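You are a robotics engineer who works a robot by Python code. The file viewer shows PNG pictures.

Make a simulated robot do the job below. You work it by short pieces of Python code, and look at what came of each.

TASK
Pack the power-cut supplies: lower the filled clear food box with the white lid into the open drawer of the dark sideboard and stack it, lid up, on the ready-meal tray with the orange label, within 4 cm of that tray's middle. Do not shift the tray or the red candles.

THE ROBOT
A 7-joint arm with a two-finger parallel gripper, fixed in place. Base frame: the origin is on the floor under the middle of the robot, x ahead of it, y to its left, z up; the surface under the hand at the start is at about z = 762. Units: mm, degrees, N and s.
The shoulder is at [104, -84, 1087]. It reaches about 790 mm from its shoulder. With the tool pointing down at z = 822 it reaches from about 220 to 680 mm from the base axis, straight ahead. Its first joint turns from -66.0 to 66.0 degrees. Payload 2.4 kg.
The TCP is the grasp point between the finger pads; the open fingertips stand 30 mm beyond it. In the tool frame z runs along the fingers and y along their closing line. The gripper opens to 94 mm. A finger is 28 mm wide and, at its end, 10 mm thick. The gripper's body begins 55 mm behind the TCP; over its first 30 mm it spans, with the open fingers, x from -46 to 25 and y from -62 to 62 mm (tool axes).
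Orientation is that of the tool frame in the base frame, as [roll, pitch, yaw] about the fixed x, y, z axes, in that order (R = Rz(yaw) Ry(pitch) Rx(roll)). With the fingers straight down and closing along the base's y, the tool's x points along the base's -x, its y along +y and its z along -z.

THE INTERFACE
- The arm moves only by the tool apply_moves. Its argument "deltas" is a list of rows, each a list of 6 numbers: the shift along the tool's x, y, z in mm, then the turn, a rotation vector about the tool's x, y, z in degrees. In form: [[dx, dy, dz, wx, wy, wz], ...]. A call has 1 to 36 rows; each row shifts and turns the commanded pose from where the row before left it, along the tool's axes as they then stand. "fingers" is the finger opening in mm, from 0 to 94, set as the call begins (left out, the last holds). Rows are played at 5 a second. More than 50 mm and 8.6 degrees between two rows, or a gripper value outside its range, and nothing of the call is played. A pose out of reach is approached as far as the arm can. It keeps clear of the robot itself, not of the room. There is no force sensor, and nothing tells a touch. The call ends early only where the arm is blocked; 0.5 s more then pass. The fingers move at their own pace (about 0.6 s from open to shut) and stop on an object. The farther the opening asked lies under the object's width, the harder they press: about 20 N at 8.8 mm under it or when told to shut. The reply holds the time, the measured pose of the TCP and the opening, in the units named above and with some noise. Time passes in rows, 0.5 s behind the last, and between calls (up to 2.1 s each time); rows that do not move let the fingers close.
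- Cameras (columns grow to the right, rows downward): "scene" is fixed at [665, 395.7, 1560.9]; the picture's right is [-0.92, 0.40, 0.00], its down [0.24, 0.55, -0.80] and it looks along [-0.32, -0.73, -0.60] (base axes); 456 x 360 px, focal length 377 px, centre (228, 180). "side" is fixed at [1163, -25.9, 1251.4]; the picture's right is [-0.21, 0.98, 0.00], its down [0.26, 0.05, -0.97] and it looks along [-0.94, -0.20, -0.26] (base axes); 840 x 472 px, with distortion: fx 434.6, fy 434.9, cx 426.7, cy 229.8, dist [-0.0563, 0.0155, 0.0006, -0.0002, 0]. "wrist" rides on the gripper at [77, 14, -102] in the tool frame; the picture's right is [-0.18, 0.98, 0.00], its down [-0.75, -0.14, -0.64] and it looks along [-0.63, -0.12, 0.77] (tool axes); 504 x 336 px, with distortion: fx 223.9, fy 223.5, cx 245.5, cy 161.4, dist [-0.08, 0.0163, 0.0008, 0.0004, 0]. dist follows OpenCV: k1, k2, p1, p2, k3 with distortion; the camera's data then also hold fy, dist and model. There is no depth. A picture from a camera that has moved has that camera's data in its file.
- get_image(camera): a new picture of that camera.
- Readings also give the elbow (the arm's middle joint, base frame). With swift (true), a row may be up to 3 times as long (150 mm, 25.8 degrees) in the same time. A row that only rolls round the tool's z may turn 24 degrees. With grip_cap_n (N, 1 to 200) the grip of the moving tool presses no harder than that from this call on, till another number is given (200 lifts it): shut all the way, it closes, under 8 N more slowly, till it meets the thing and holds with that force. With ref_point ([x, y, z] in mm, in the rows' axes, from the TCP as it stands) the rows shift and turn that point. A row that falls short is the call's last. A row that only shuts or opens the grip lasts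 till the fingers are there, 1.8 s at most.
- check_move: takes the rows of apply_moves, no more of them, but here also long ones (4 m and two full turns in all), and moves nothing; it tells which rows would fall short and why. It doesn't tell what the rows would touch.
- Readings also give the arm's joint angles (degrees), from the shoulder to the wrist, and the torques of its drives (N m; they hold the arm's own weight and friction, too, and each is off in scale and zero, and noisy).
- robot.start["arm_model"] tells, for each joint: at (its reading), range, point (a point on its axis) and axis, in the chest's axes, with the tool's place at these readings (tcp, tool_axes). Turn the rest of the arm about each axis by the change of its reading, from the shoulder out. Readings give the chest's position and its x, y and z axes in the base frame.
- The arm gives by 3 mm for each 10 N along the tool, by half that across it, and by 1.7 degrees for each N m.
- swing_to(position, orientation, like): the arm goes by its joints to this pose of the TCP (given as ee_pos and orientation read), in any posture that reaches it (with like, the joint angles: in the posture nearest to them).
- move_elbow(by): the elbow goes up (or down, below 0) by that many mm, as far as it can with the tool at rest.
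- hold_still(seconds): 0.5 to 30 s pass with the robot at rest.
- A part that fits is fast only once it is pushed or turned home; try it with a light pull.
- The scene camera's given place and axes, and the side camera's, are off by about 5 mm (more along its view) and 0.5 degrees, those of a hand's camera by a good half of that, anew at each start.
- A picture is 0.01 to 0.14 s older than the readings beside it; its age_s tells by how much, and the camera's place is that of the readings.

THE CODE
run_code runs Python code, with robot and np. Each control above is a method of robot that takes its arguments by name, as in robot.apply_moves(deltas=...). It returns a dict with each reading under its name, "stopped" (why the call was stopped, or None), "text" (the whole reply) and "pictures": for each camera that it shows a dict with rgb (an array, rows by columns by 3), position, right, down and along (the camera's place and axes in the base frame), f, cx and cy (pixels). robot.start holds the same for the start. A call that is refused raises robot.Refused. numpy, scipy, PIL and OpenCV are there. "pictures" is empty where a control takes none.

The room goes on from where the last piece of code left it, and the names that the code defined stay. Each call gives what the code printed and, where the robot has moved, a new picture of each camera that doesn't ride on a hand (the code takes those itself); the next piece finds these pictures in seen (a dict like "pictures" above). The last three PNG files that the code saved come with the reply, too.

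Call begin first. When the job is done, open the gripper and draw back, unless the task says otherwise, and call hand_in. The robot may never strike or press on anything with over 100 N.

Request:
begin()

```text
The code runs in /workdir/runs/start0.
time_s: 0.0
ee_pos: [353.6, -30.3, 1304.7]
orientation: [-180.0, 0.1, -180.0]
width: 94.1
joint angles: [39.0, -51.3, -4.8, 81.0, 0.0, 103.8, 12.3]
joint torques: [-0.03, 0.16, -3.93, -3.86, 0.01, 0.05, 0.02]
elbow: [106.4, -83.1, 1414.2]
chest position: [-0.1, 0.5, 1119.6]
chest axes: [[1.0, -0.0002, 0.0], [0.0002, 1.0, 0.0], [0.0, 0.0, 1.0]]
at 0 s; pictures: scene, side
```

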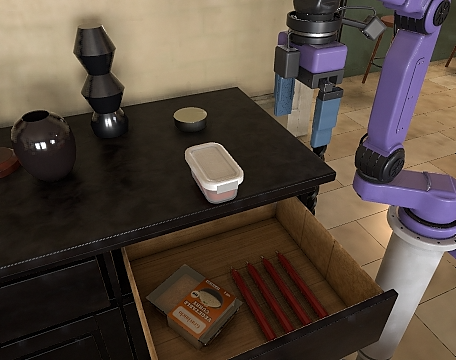

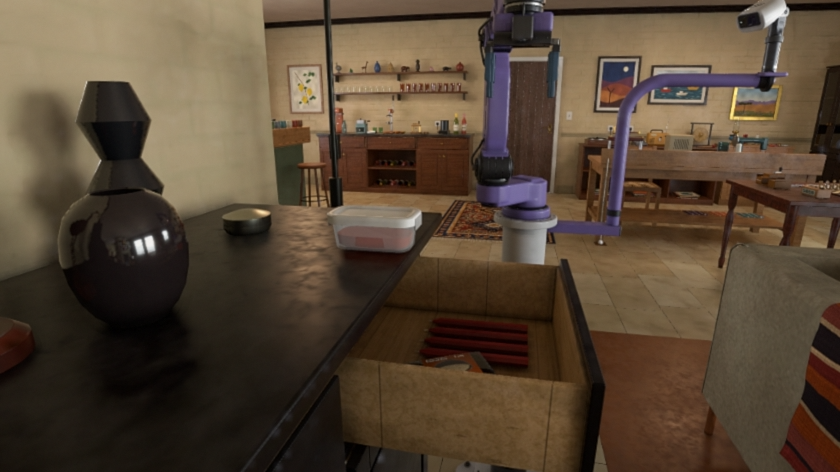

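```python
import cv2, json
from PIL import Image
from scipy.spatial.transform import Rotation as Rot
print(robot.start.keys())
print(robot.start['arm_model'])
print(robot.start['text'])
w=robot.get_image('wrist')
print(w.keys())
print({k:v for k,v in w['pictures']['wrist'].items() if k!='rgb'})
def save(img,name,sc=1,crop=None):
    if crop is not None:
        img=img[crop[1]:crop[3],crop[0]:crop[2]]
    img=cv2.resize(np.ascontiguousarray(img),None,fx=sc,fy=sc,interpolation=cv2.INTER_CUBIC)
    Image.fromarray(img).save(name)
save(w['pictures']['wrist']['rgb'],'w.png',2)
save(robot.start['pictures']['scene']['rgb'],'s.png',3)
save(robot.start['pictures']['side']['rgb'],'d.png',3,(280,150,660,472))
print({k:v for k,v in robot.start['pictures']['scene'].items() if k!='rgb'})
print({k:v for k,v in robot.start['pictures']['side'].items() if k!='rgb'})
```

```text
dict_keys(['stopped', 'text', 'time_s', 'ee_pos', 'orientation', 'width', 'joint angles', 'joint torques', 'elbow', 'chest position', 'chest axes', 'pictures', 'arm_model'])
{'at': [38.98, -51.29, -4.83, 81.02, -0.01, 103.8, 12.32], 'range': [[-64.0, 64.0], [-129.0, 129.0], [-84.0, 118.0], [2.0, 147.0], [-164.0, 164.0], [-115.0, 115.0], [-172.0, 172.0]], 'point': [[0.0, 0.0, -113.0], [104.2, -84.3, -33.0], [104.2, -84.3, 0.0], [106.0, -83.9, 292.4], [181.4, -67.4, 338.7], [354.8, -29.5, 382.3], [354.9, -29.6, 319.3]], 'axis': [[0.0, 0.0, -1.0], [0.0, 0.0, -1.0], [-0.2133, 0.977, 0.0], [-0.2133, 0.977, 0.0], [0.9487, 0.2072, 0.2387], [-0.2133, 0.977, -0.0001], [0.0002, -0.0001, -1.0]], 'slides': [False, False, False, False, False, False, False], 'tcp': [354.9, -29.6, 184.3], 'tool_axes': [[-1.0, 0.0001, -0.0002], [0.0001, 1.0, -0.0001], [0.0002, -0.0001, -1.0]]}
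time_s: 0.0
ee_pos: [353.6, -30.3, 1304.7]
orientation: [-180.0, 0.1, -180.0]
width: 94.1
joint angles: [39.0, -51.3, -4.8, 81.0, 0.0, 103.8, 12.3]
joint torques: [-0.03, 0.16, -3.93, -3.86, 0.01, 0.05, 0.02]
elbow: [106.4, -83.1, 1414.2]
chest position: [-0.1, 0.5, 1119.6]
chest axes: [[1.0, -0.0002, 0.0], [0.0002, 1.0, 0.0], [0.0, 0.0, 1.0]]
Traceback (most recent call last):
  File "code1", line 8, in <module>
    w=robot.get_image('wrist')
TypeError: Robot.__getattr__.<locals>.call() takes 0 positional arguments but 1 was given
at 0 s; pictures: none, as the robot has not moved
```

```python
w=robot.get_image(camera='wrist')
print(w.keys())
print({k:v for k,v in w['pictures']['wrist'].items() if k!='rgb'})
def save(img,name,sc=1,crop=None):
    if crop is not None:
        img=img[crop[1]:crop[3],crop[0]:crop[2]]
    img=cv2.resize(np.ascontiguousarray(img),None,fx=sc,fy=sc,interpolation=cv2.INTER_CUBIC)
    Image.fromarray(img).save(name)
save(w['pictures']['wrist']['rgb'],'w.png',2)
save(robot.start['pictures']['scene']['rgb'],'s.png',3)
save(robot.start['pictures']['side']['rgb'],'d.png',3,(280,150,660,472))
print({k:v for k,v in robot.start['pictures']['scene'].items() if k!='rgb'})
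print({k:v for k,v in robot.start['pictures']['side'].items() if k!='rgb'})
```

```text
dict_keys(['stopped', 'text', 'taken', 'pictures'])
{'position': array([ 276.4,  -15.2, 1406.3]), 'right': array([ 1.832e-01,  9.831e-01, -5.000e-04]), 'down': array([ 0.7538, -0.1401,  0.642 ]), 'along': array([ 0.6311, -0.118 , -0.7666]), 'f': 223.9, 'cx': 245.5, 'cy': 161.4, 'fy': 223.5, 'dist': array([-0.08  ,  0.0163,  0.0008,  0.0004,  0.    ]), 'model': 'radial', 'age_s': 0.045}
{'position': array([ 665. ,  395.7, 1560.9]), 'right': array([-0.9154,  0.4025,  0.    ]), 'down': array([ 0.24  ,  0.5459, -0.8027]), 'along': array([-0.3231, -0.7348, -0.5963]), 'f': 376.7, 'cx': 228.0, 'cy': 180.0, 'age_s': 0.048}
{'position': array([1163. ,  -25.9, 1251.4]), 'right': array([-0.2064,  0.9785,  0.    ]), 'down': array([ 0.2557,  0.0539, -0.9653]), 'along': array([-0.9445, -0.1993, -0.2613]), 'f': 434.6, 'cx': 426.7, 'cy': 229.8, 'fy': 434.9, 'dist': array([-0.0563,  0.0155,  0.0006, -0.0002,  0.    ]), 'model': 'radial', 'age_s': 0.049}
at 0 s; pictures: w.png, s.png, d.png
```

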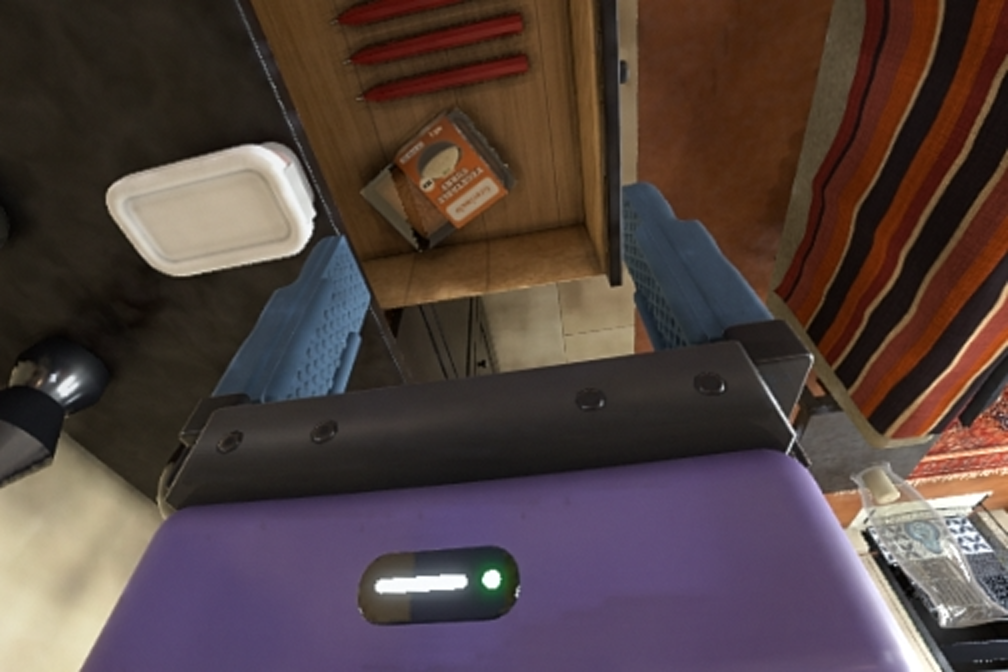

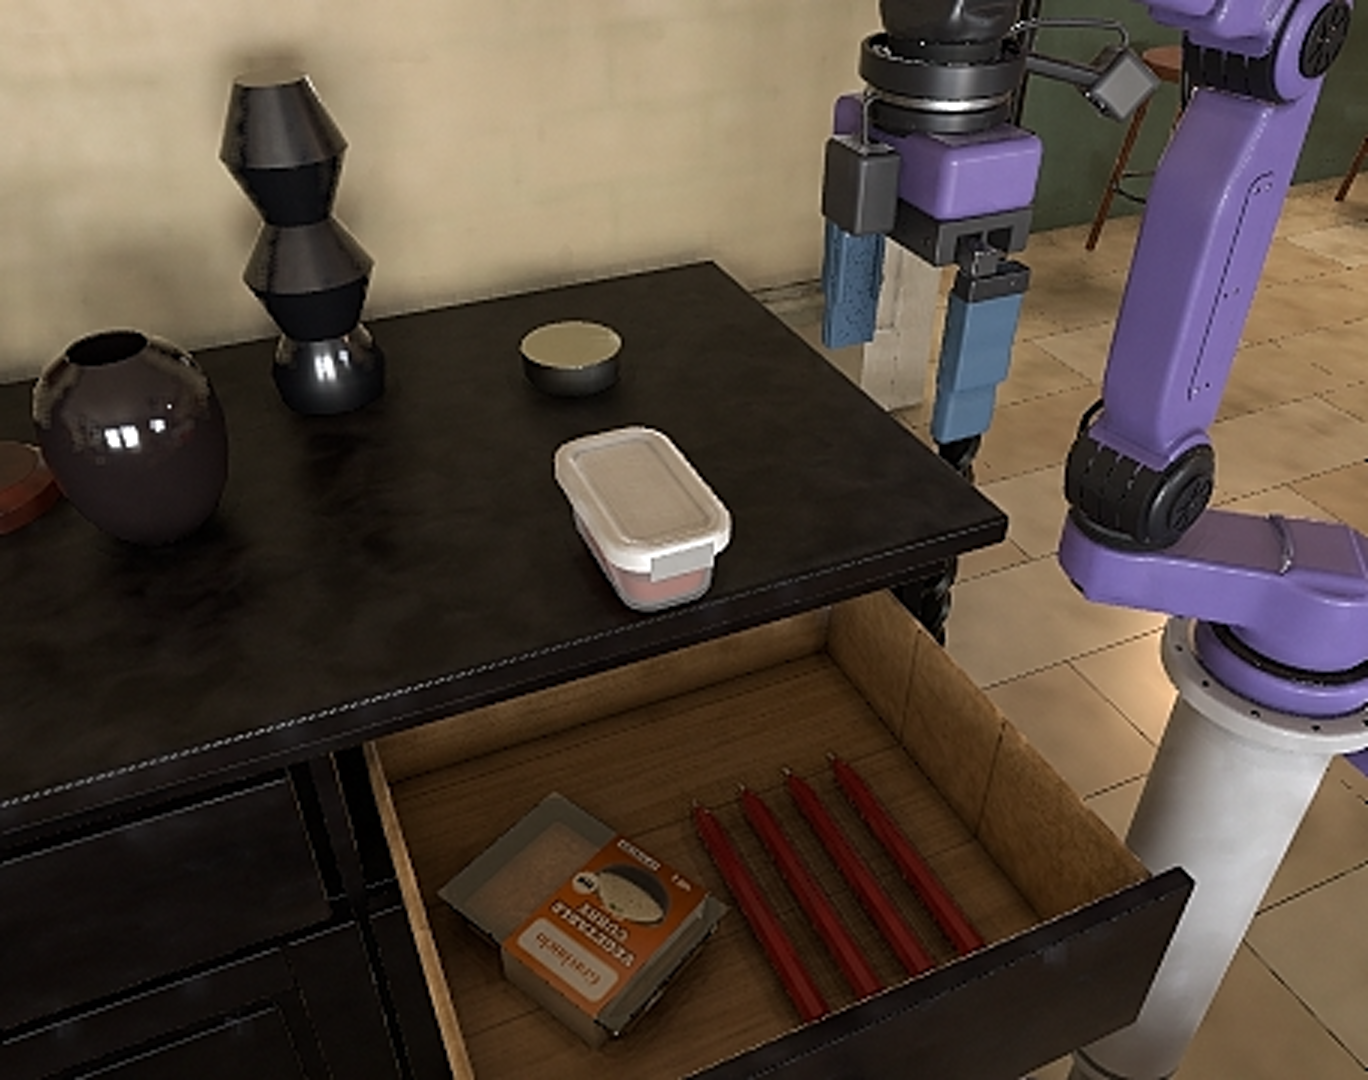

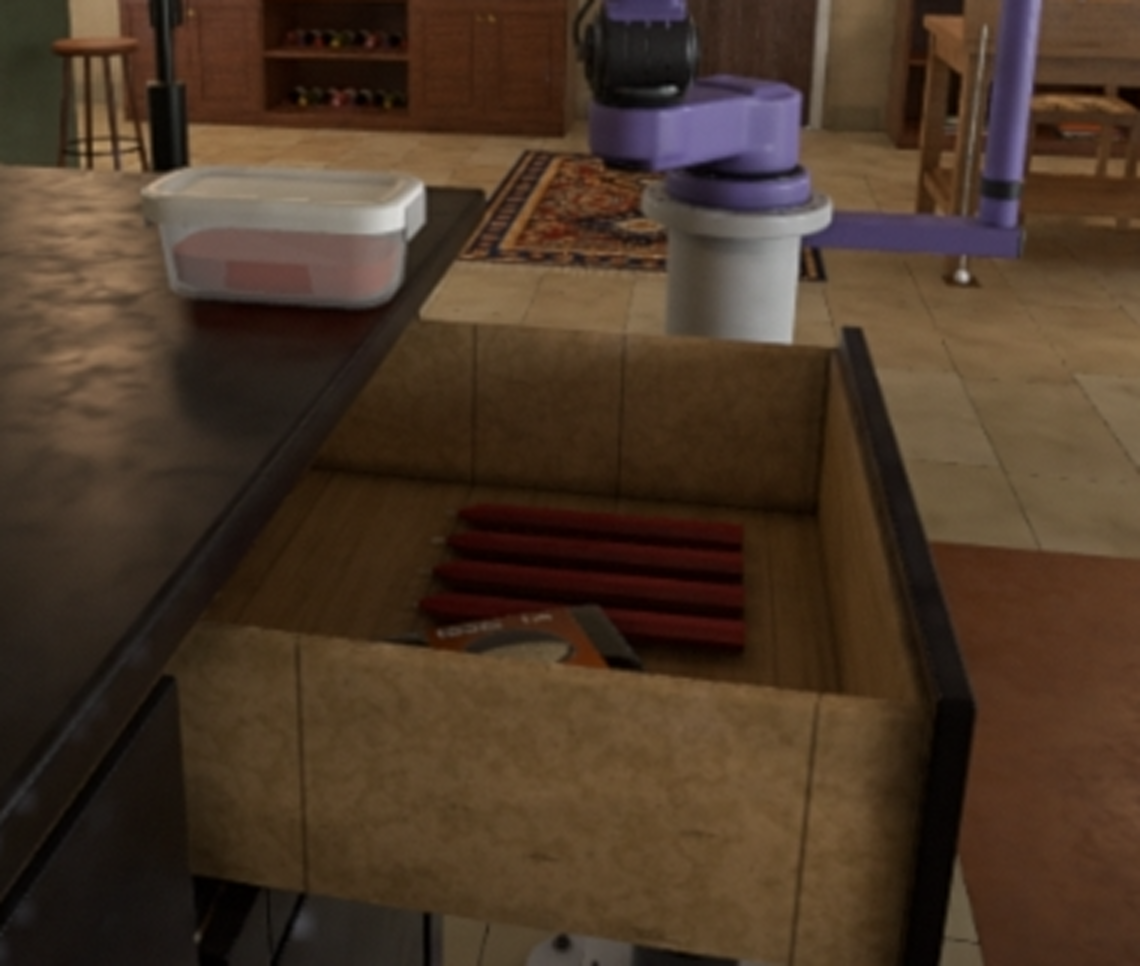

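```python
S0=robot.start['pictures']['scene']; D0=robot.start['pictures']['side']; W0=w['pictures']['wrist']
def ray(c,u,v):
    K=np.array([[c['f'],0,c['cx']],[0,c.get('fy',c['f']),c['cy']],[0,0,1.]])
    d=np.array(c.get('dist',np.zeros(5)),float)
    p=cv2.undistortPointsIter(np.array([[[u,v]]],float),K,d,None,None,(cv2.TERM_CRITERIA_COUNT|cv2.TERM_CRITERIA_EPS,50,1e-9))[0,0]
    r=p[0]*np.array(c['right'])+p[1]*np.array(c['down'])+np.array(c['along'])
    return np.array(c['position'],float),r/np.linalg.norm(r)
def proj(c,P):
    P=np.atleast_2d(np.array(P,float))-c['position']
    X=np.stack([P@c['right'],P@c['down'],P@c['along']],1)
    K=np.array([[c['f'],0,c['cx']],[0,c.get('fy',c['f']),c['cy']],[0,0,1.]])
    d=np.array(c.get('dist',np.zeros(5)),float)
    return cv2.projectPoints(X,np.zeros(3),np.zeros(3),K,d)[0][:,0]
def onz(c,u,v,z):
    o,r=ray(c,u,v); return o+r*(z-o[2])/r[2]
def tri(*obs):
    A=np.zeros((3,3));b=np.zeros(3);L=[]
    for c,u,v in obs:
        o,r=ray(c,u,v);M=np.eye(3)-np.outer(r,r);A+=M;b+=M@o;L.append((o,M))
    P=np.linalg.solve(A,b)
    return P.round(1),[round(float(np.linalg.norm(M@(P-o))),1) for o,M in L]
def s3(u,v): return (S0,(u+.5)/3-.5,(v+.5)/3-.5)
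def d3(u,v): return (D0,280+(u+.5)/3-.5,150+(v+.5)/3-.5)
def w2(u,v): return (W0,(u+.5)/2-.5,(v+.5)/2-.5)
print('candle4 tip',tri(s3(697,806),w2(358,98)))
print('candle3 tip',tri(s3(742,789),w2(347,62),d3(425,573)))
print('candle2 tip',tri(s3(786,772),w2(335,23),d3(437,541)))
print('tray c far',tri(s3(556,793),w2(361,190)))
print('tray c',tri(s3(440,893),w2(417,250)))
print('tray c',tri(s3(728,908),w2(455,108),d3(598,606)))
print('tray c',tri(s3(612,1038),w2(518,182)))
print('top corner',tri(s3(1005,517),d3(484,191)))
print('drawer front corner',tri(s3(1185,870),d3(855,328)))
print('drawer in corner',tri(s3(828,650),d3(315,468)))
print('lid mid',tri(s3(642,494),w2(208,212),d3(285,186)))
```

```text
candle4 tip (array([ 383.7, -218.1,  762.3]), [0.5, 0.5])
candle3 tip (array([ 339.3, -212.5,  772.6]), [2.4, 1.8, 1.4])
candle2 tip (array([ 294.9, -212.1,  775. ]), [2.1, 1.4, 1.2])
tray c far (array([ 500.5, -251. ,  795.7]), [3.4, 3.4])
tray c (array([ 618.2, -202. ,  782.7]), [1.7, 1.7])
tray c (array([414.6, -84.1, 805. ]), [3.3, 4.3, 3.7])
tray c (array([534.3, -26.4, 787.3]), [2.6, 2.6])
top corner (array([  99.3, -213.3, 1002.8]), [0.2, 0.2])
drawer front corner (array([159.7,  91.1, 922.5]), [1.3, 1.3])
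drawer in corner (array([ 176.9, -345.2,  769.7]), [0.3, 0.3])
lid mid (array([ 396.9, -286.8, 1064.7]), [4.7, 5.6, 5.0])
at 0 s; pictures: none, as the robot has not moved
```

```python
def Rof(o): return Rot.from_euler('xyz',o,degrees=True).as_matrix()
def Rdown(phi):
    # phi: heading of tool x in base frame
    a=np.radians(phi); x=np.array([np.cos(a),np.sin(a),0]); z=np.array([0,0,-1.]); return np.stack([x,np.cross(z,x),z],1)
cmdP=np.array(robot.start['ee_pos'],float); cmdR=Rof(robot.start['orientation'])
last=robot.start
def rows_to(P,R,step=30,ang=7,P0=None,R0=None):
    P0=cmdP if P0 is None else P0; R0=cmdR if R0 is None else R0
    P=np.array(P,float)
    rv=Rot.from_matrix(R0.T@R).as_rotvec()
    n=int(max(1,np.ceil(np.linalg.norm(P-P0)/step),np.ceil(np.degrees(np.linalg.norm(rv))/ang)))
    rows=[];Rc=R0.copy()
    for i in range(n):
        d=Rc.T@((P-P0)/n)
        rows.append([*map(float,d),*map(float,np.degrees(rv/n))])
        Rc=Rc@Rot.from_rotvec(rv/n).as_matrix()
    return rows
def show(r):
    print({k:r[k] for k in ['stopped','time_s','ee_pos','orientation','width','joint angles','joint torques','elbow']})
def go(P,R=None,step=30,ang=7,**kw):
    global cmdP,cmdR,last
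    R=cmdR if R is None else R
    rows=rows_to(P,R,step,ang)
    for i in range(0,len(rows),36):
        r=robot.apply_moves(deltas=rows[i:i+36],**kw)
        last=r
        if r['stopped']:
            print('STOPPED',r['text'])
            cmdP=np.array(r['ee_pos'],float);cmdR=Rof(r['orientation']);return r
    cmdP=np.array(P,float);cmdR=R
    show(r);return r
def wr():
    return robot.get_image(camera='wrist')['pictures']['wrist']
print(robot.check_move(deltas=rows_to([397,-230,1220],Rdown(90)))['text'])
r=go([397,-230,1220],Rdown(90))
print(r['text'])
W1=wr(); save(W1['rgb'],'w.png',3)
```

```text
every row is in reach
{'stopped': None, 'time_s': 3.1, 'ee_pos': [399.5, -230.8, 1218.3], 'orientation': [-179.9, -0.1, 90.0], 'width': 94.1, 'joint angles': [49.8, -27.5, 8.1, 85.0, 0.1, 87.0, 67.7], 'joint torques': [-0.53, 0.05, -6.27, -3.87, -0.07, -0.09, -0.02], 'elbow': [147.0, -128.2, 1406.2]}
time_s: 3.1
ee_pos: [399.5, -230.8, 1218.3]
orientation: [-179.9, -0.1, 90.0]
width: 94.1
joint angles: [49.8, -27.5, 8.1, 85.0, 0.1, 87.0, 67.7]
joint torques: [-0.53, 0.05, -6.27, -3.87, -0.07, -0.09, -0.02]
elbow: [147.0, -128.2, 1406.2]
joints allow a turn about the tool's z of: [110.0, -240.0]
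chest position: [-0.1, 0.5, 1119.6]
chest axes: [[1.0, 0.0, 0.0], [0.0, 1.0, 0.0], [0.0, 0.0, 1.0]]
at 3 s; pictures: scene, side, w.png
```

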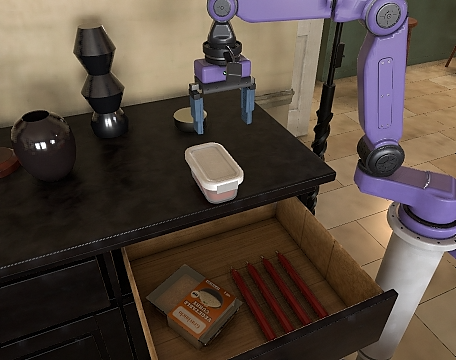

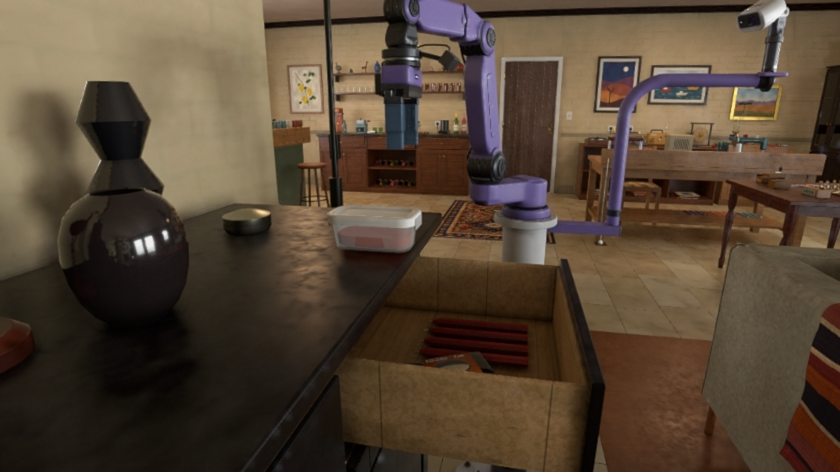

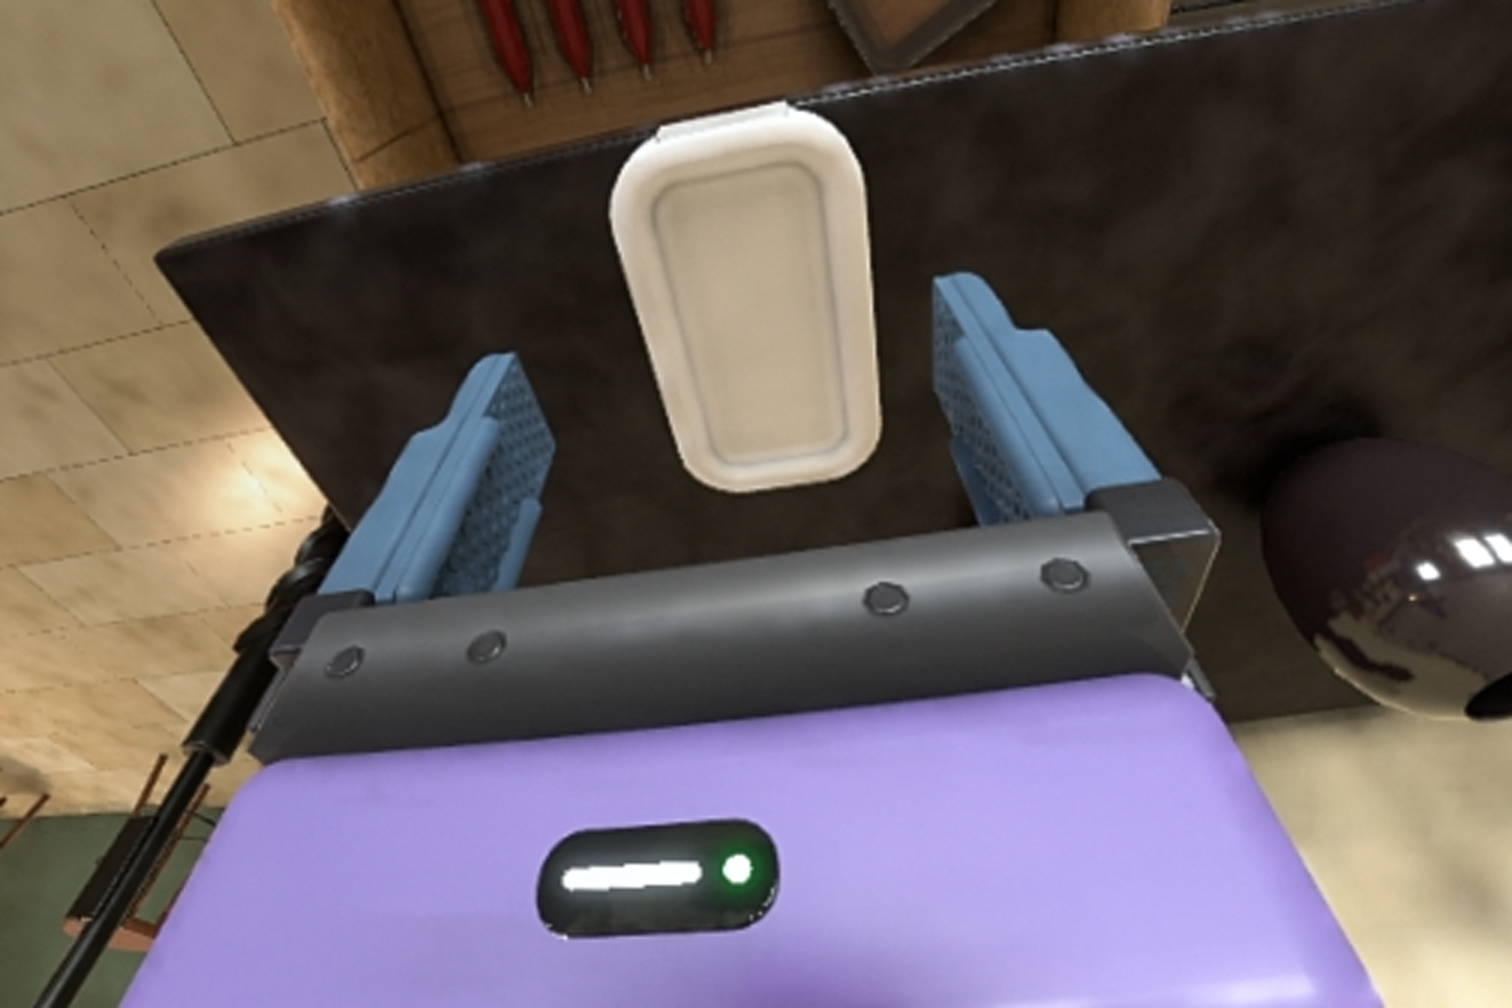

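```python
def ortho(c,z,x0,x1,y0,y1,sc=4,grid=20):
    # image: columns = x increasing, rows = y decreasing (seen from above)
    xs=np.arange(x0,x1,1/sc); ys=np.arange(y1,y0,-1/sc)
    X,Y=np.meshgrid(xs,ys); P=np.stack([X.ravel(),Y.ravel(),np.full(X.size,z)],1)-c['position']
    a=P@c['right'];b=P@c['down'];d=P@c['along']
    x=a/d;y=b/d
    k=c.get('dist',np.zeros(5));r2=x*x+y*y;f=1+k[0]*r2+k[1]*r2**2+k[4]*r2**3
    xd=x*f+2*k[2]*x*y+k[3]*(r2+2*x*x);yd=y*f+k[2]*(r2+2*y*y)+2*k[3]*x*y
    u=(xd*c['f']+c['cx']).reshape(X.shape).astype(np.float32);v=(yd*c.get('fy',c['f'])+c['cy']).reshape(X.shape).astype(np.float32)
    im=cv2.remap(np.ascontiguousarray(c['rgb']),u,v,cv2.INTER_CUBIC)
    if grid:
        for gx in range(int(np.ceil(x0/grid))*grid,int(x1),grid):
            for gy in range(int(np.ceil(y0/grid))*grid,int(y1),grid):
                cv2.circle(im,(int((gx-x0)*sc),int((y1-gy)*sc)),1,(0,255,0),-1)
            cv2.putText(im,str(gx),(int((gx-x0)*sc)-12,12),0,0.4,(0,255,255),1)
        for gy in range(int(np.ceil(y0/grid))*grid,int(y1),grid):
            cv2.putText(im,str(gy),(0,int((y1-gy)*sc)+4),0,0.4,(0,255,255),1)
    return im
cmdP=cmdP+np.array([1.6,-0.3,-1.0])
r=go([397,-285,1150]); W2=wr()
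r=go([397,-150,1130]); W3=wr()
save(W2['rgb'],'w2.png',3);save(W3['rgb'],'w3.png',3)
save(np.hstack([ortho(c,1062,320,480,-390,-190) for c in (W1,W2,W3)]),'o.png')
```

```text
{'stopped': None, 'time_s': 4.2, 'ee_pos': [396.3, -284.3, 1151.2], 'orientation': [-179.9, -0.1, 90.1], 'width': 94.1, 'joint angles': [51.5, -21.6, 13.9, 91.8, 0.1, 74.5, 59.9], 'joint torques': [0.31, -0.34, -7.09, -4.04, -0.06, 0.03, 0.07], 'elbow': [167.0, -150.6, 1394.0]}
{'stopped': None, 'time_s': 5.6, 'ee_pos': [396.4, -148.8, 1132.0], 'orientation': [180.0, 0.1, 90.0], 'width': 94.1, 'joint angles': [39.6, -27.4, 3.0, 109.6, -0.1, 67.3, 77.7], 'joint torques': [-0.41, 0.03, -4.94, -4.06, 0.11, -0.01, -0.01], 'elbow': [145.7, -93.7, 1408.4]}
at 6 s; pictures: scene, side, w2.png, w3.png, o.png
```

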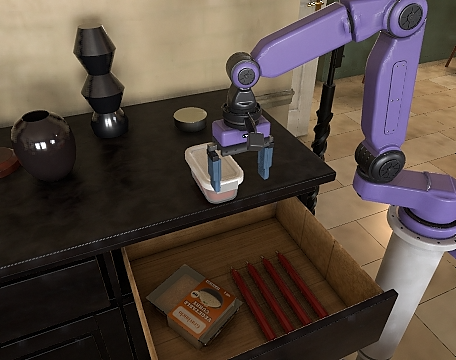

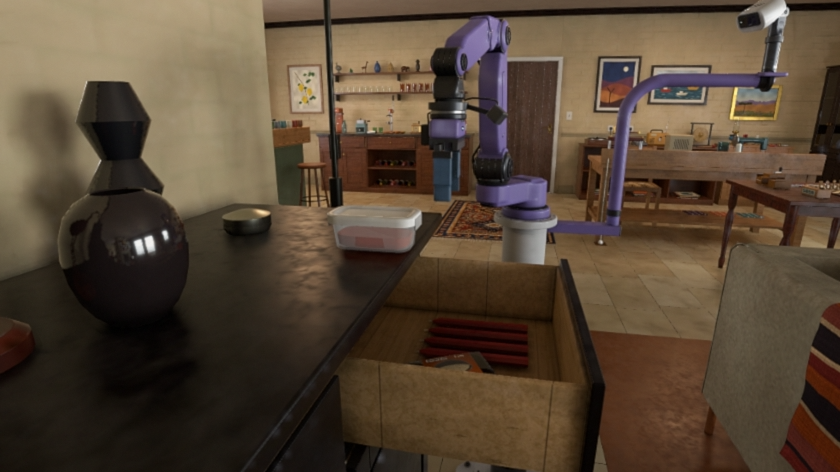

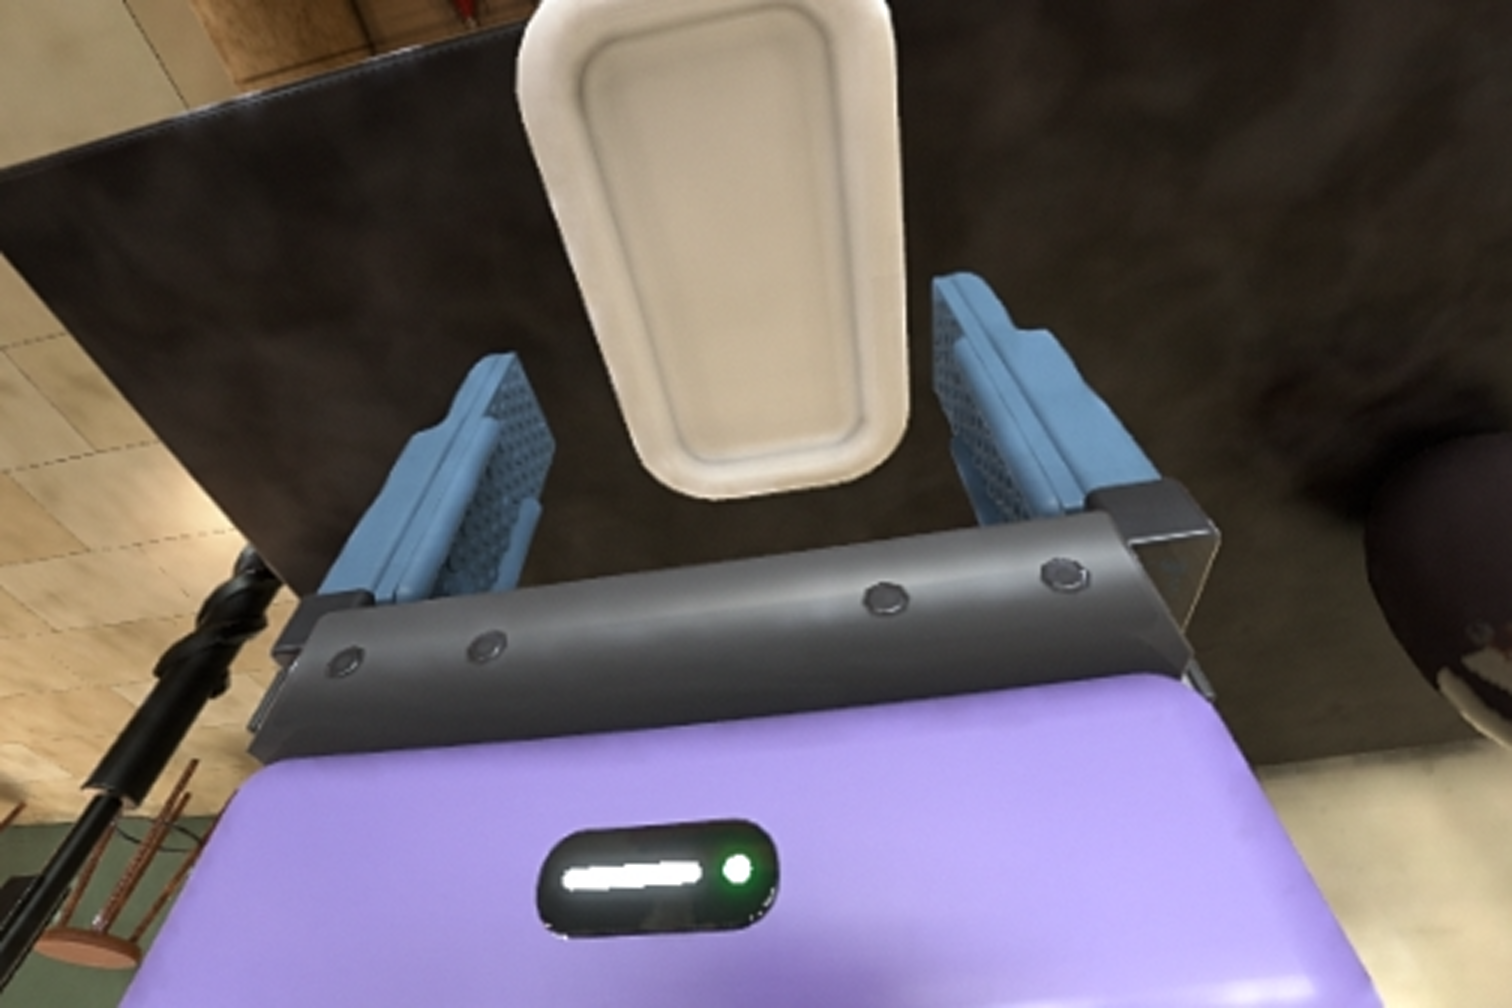

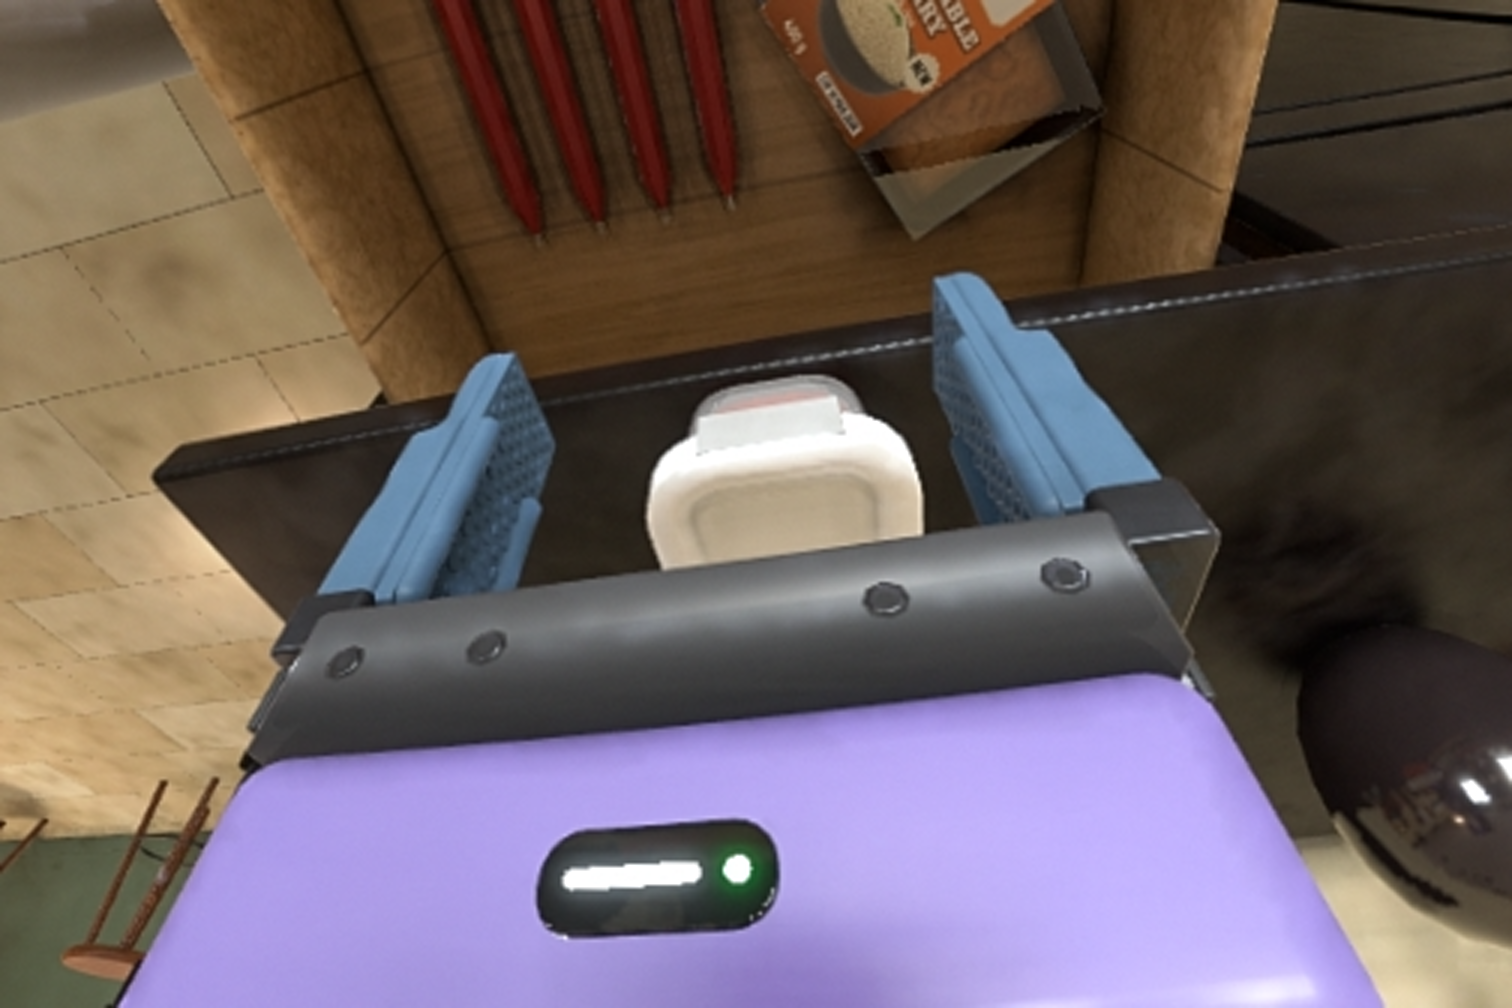

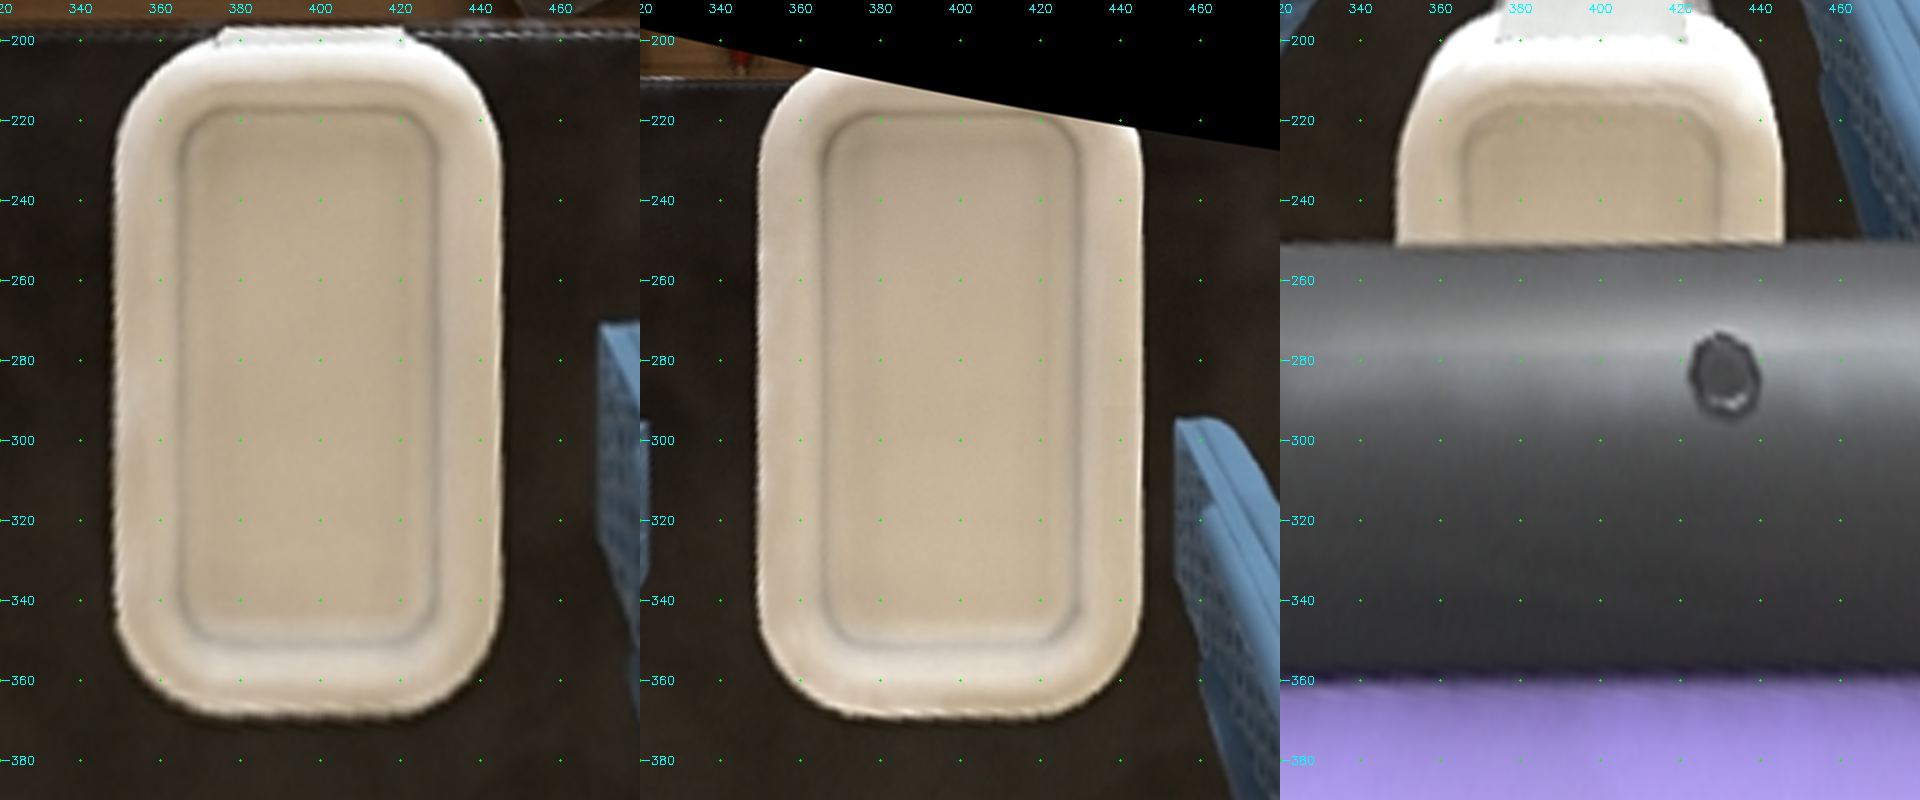

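```python
r=go([397.7,-284,1130]); r=go([397.7,-284,1100],step=10); W4=wr()
save(W4['rgb'],'w.png',3)
S=robot.get_image(camera='scene')['pictures']['scene'];D=robot.get_image(camera='side')['pictures']['side']
save(S['rgb'],'s.png',8,(160,90,290,220));save(D['rgb'],'d.png',8,(310,150,450,270))
p=np.array(r['ee_pos'])
for sx in(-47,47):
    for sy in (-14,14):
        q=p+[sx,sy,-30]; print(q,proj(W4,q)*3+1,(proj(D,q)-[310,150])*8+3.5,(proj(S,q)-[160,90])*8+3.5)
```

```text
{'stopped': None, 'time_s': 7.0, 'ee_pos': [396.1, -285.1, 1132.3], 'orientation': [180.0, -0.1, 90.2], 'width': 94.1, 'joint angles': [51.8, -21.8, 14.8, 94.9, 0.1, 70.4, 59.9], 'joint torques': [-0.56, 0.33, -7.16, -3.74, -0.06, -0.07, 0.06], 'elbow': [167.0, -155.6, 1395.1]}
{'stopped': None, 'time_s': 8.1, 'ee_pos': [395.8, -284.1, 1099.9], 'orientation': [-179.9, 0.1, 90.1], 'width': 94.1, 'joint angles': [51.7, -22.0, 16.4, 99.5, 0.0, 64.1, 60.1], 'joint torques': [-0.41, 0.04, -6.92, -3.68, 0.02, -0.08, 0.06], 'elbow': [177.6, -162.4, 1392.2]}
[ 348.8 -298.1 1069.9] [[556.19972576 456.8356467 ]] [[544.92783933 451.65682832]] [[581.45803477 521.95735255]]
[ 348.8 -270.1 1069.9] [[512.86585193 358.84043812]] [[652.31818902 456.41847985]] [[620.66050677 569.36510305]]
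[ 442.8 -298.1 1069.9] [[942.91536065 398.27474404]] [[414.40566929 536.96334549]] [[286.06977342 592.71109597]]
[ 442.8 -270.1 1069.9] [[943.505793   285.54095425]] [[532.99596735 542.89452444]] [[319.54869402 643.51019731]]
at 8 s; pictures: scene, side, w.png, s.png, d.png
```

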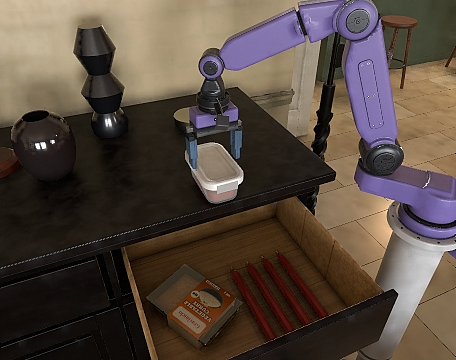

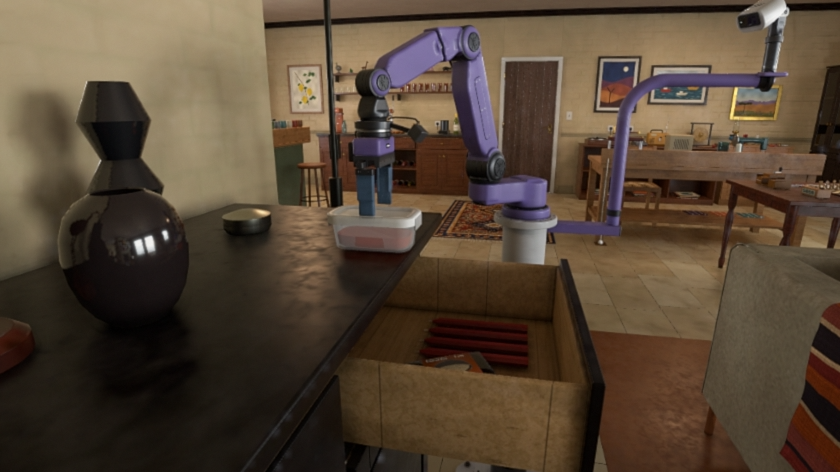

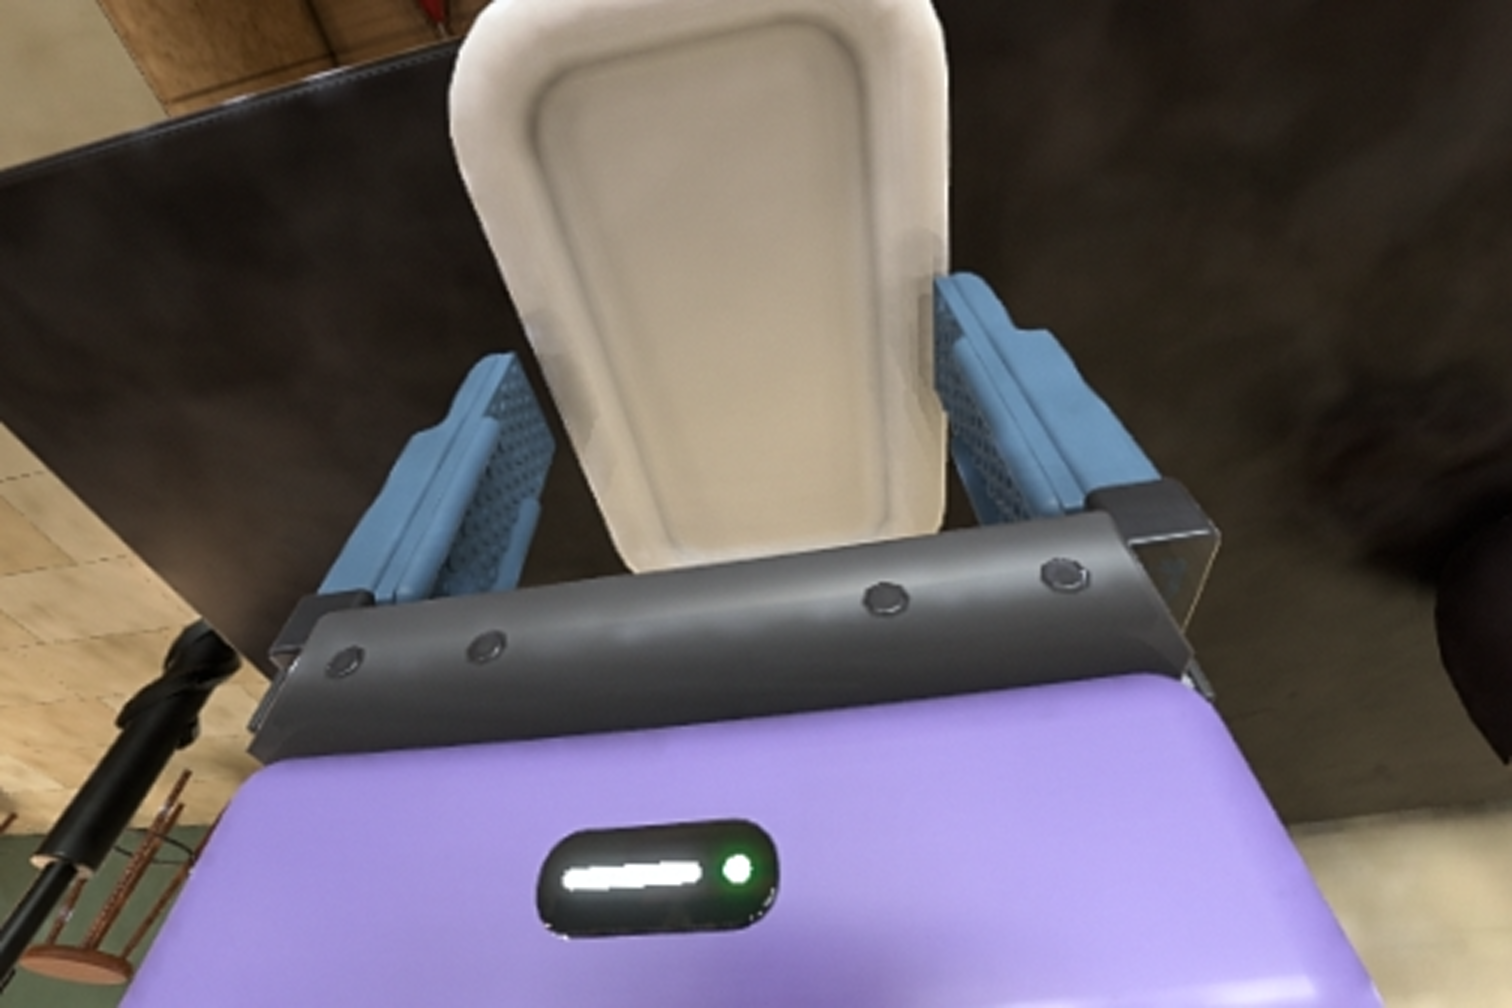

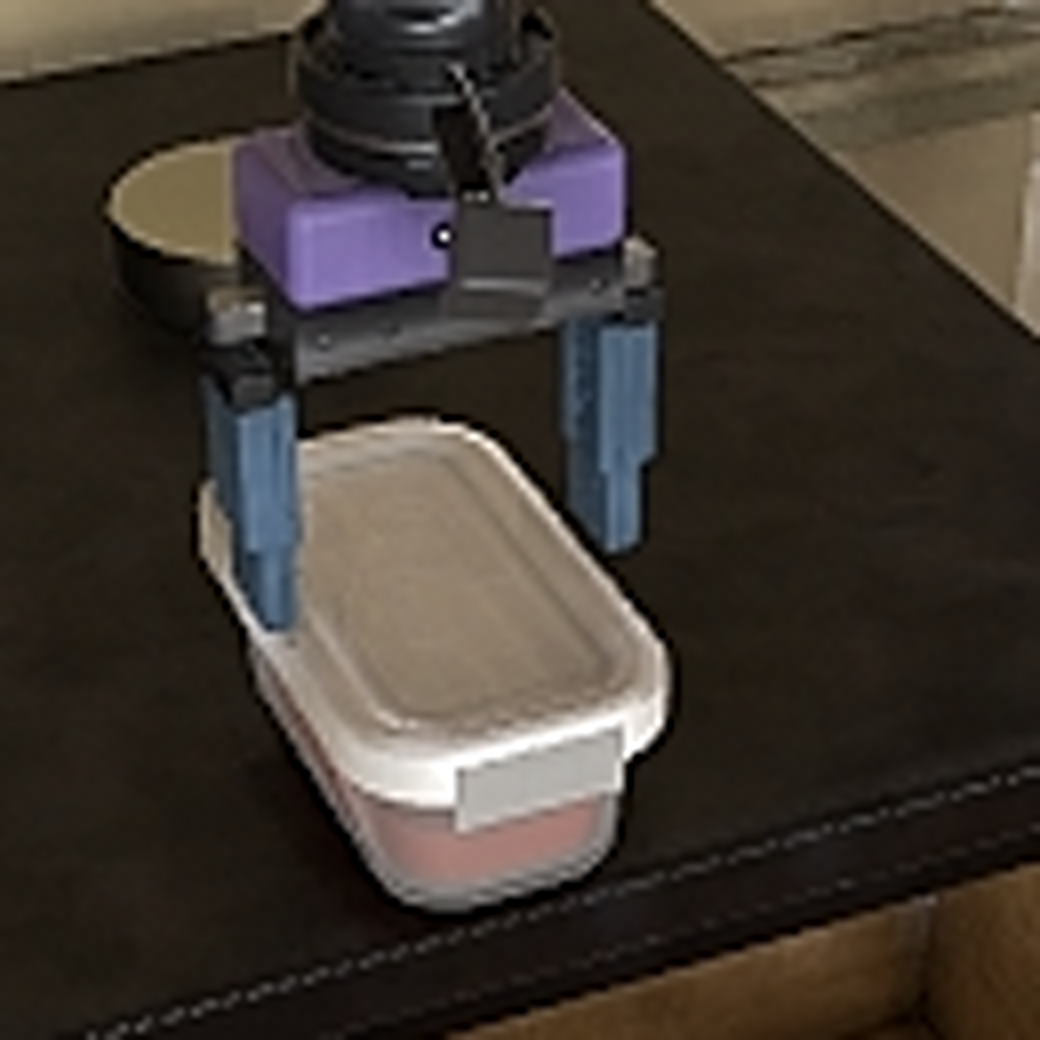

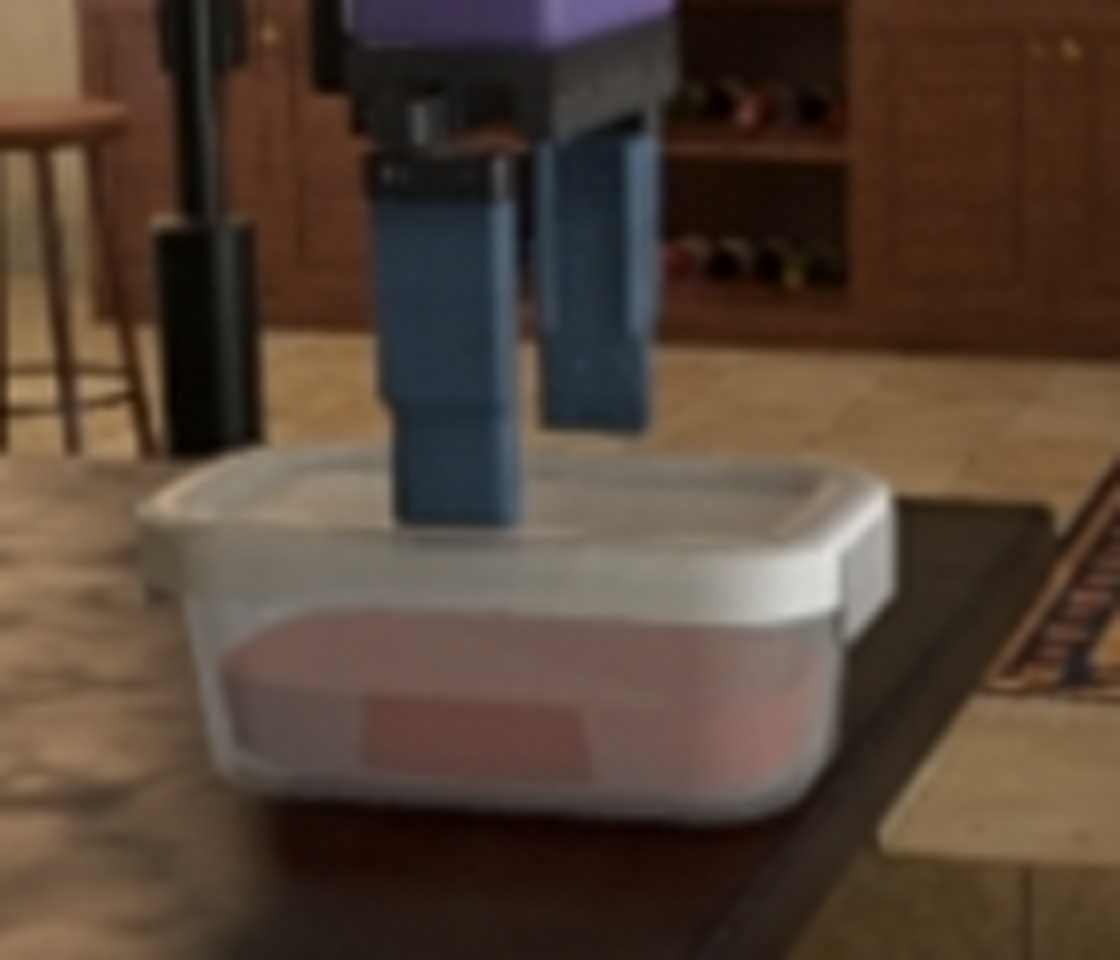

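```python
r=go([397.7,-284,1130],step=20)
r=go([290,-250,1110]); W5=wr()
r=go([290,-250,1140]); r=go([505,-250,1140]); r=go([505,-250,1110]); W6=wr()
r=go([505,-250,1140]); r=go([400,-130,1140])
def Rtilt(phi,th):
    # tool x heading phi when down; fingers swung by th toward -x heading (camera goes below), th<0: camera goes on top
    return Rdown(phi)@Rot.from_euler('y',-th,degrees=True).as_matrix()
print(Rtilt(90,50).round(2))
print(robot.check_move(deltas=rows_to([400,-150,1030],Rtilt(90,55)))['text'])
save(W5['rgb'],'w5.png',3);save(W6['rgb'],'w6.png',3)
```

```text
{'stopped': None, 'time_s': 8.8, 'ee_pos': [396.7, -283.2, 1131.5], 'orientation': [-179.9, 0.1, 90.1], 'width': 94.1, 'joint angles': [51.0, -21.1, 14.4, 95.3, 0.0, 70.3, 60.0], 'joint torques': [-0.28, 0.31, -7.22, -4.18, 0.0, 0.1, 0.02], 'elbow': [169.9, -152.6, 1396.3]}
{'stopped': None, 'time_s': 10.0, 'ee_pos': [290.6, -249.3, 1114.0], 'orientation': [179.7, 0.0, 90.2], 'width': 94.1, 'joint angles': [53.0, -18.9, -4.9, 122.5, 0.1, 62.2, 55.6], 'joint torques': [0.07, -0.18, -3.84, -4.11, -0.07, 0.1, 0.07], 'elbow': [83.4, -107.2, 1411.0]}
{'stopped': None, 'time_s': 10.7, 'ee_pos': [288.2, -249.1, 1141.8], 'orientation': [180.0, 0.0, 90.1], 'width': 94.1, 'joint angles': [52.7, -18.4, -7.0, 117.9, 0.0, 69.1, 55.5], 'joint torques': [-0.57, 0.06, -4.3, -4.37, 0.01, 0.11, 0.06], 'elbow': [73.1, -100.0, 1411.8]}
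{'stopped': None, 'time_s': 12.8, 'ee_pos': [504.2, -248.2, 1141.2], 'orientation': [-179.9, -0.1, 90.1], 'width': 94.1, 'joint angles': [36.5, -13.4, 28.6, 72.1, 0.0, 79.5, 66.8], 'joint torques': [0.04, 0.17, -8.44, -4.46, 0.04, -0.09, -0.03], 'elbow': [257.4, -144.8, 1363.3]}
{'stopped': None, 'time_s': 13.5, 'ee_pos': [504.4, -250.2, 1109.2], 'orientation': [180.0, 0.0, 90.2], 'width': 94.1, 'joint angles': [36.7, -13.6, 29.6, 77.1, 0.0, 73.3, 66.8], 'joint torques': [0.02, 0.06, -8.76, -3.91, 0.02, -0.07, 0.03], 'elbow': [261.5, -144.7, 1360.7]}
{'stopped': None, 'time_s': 14.1, 'ee_pos': [506.0, -249.6, 1141.3], 'orientation': [180.0, 0.0, 90.1], 'width': 94.1, 'joint angles': [36.0, -12.6, 28.8, 71.8, 0.0, 79.4, 66.5], 'joint torques': [-0.35, 0.34, -8.54, -4.36, 0.01, 0.1, -0.01], 'elbow': [260.4, -144.4, 1361.7]}
{'stopped': None, 'time_s': 15.6, 'ee_pos': [399.1, -129.6, 1138.2], 'orientation': [179.8, 0.1, 90.3], 'width': 94.1, 'joint angles': [33.6, -22.9, 1.2, 110.2, -0.1, 68.4, 79.2], 'joint torques': [0.13, 0.2, -4.84, -4.26, 0.11, 0.09, -0.02], 'elbow': [143.9, -81.6, 1410.8]}
[[ 0.    1.   -0.  ]
 [ 0.64 -0.   -0.77]
 [-0.77  0.   -0.64]]
every row is in reach
at 16 s; pictures: scene, side, w5.png, w6.png
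```

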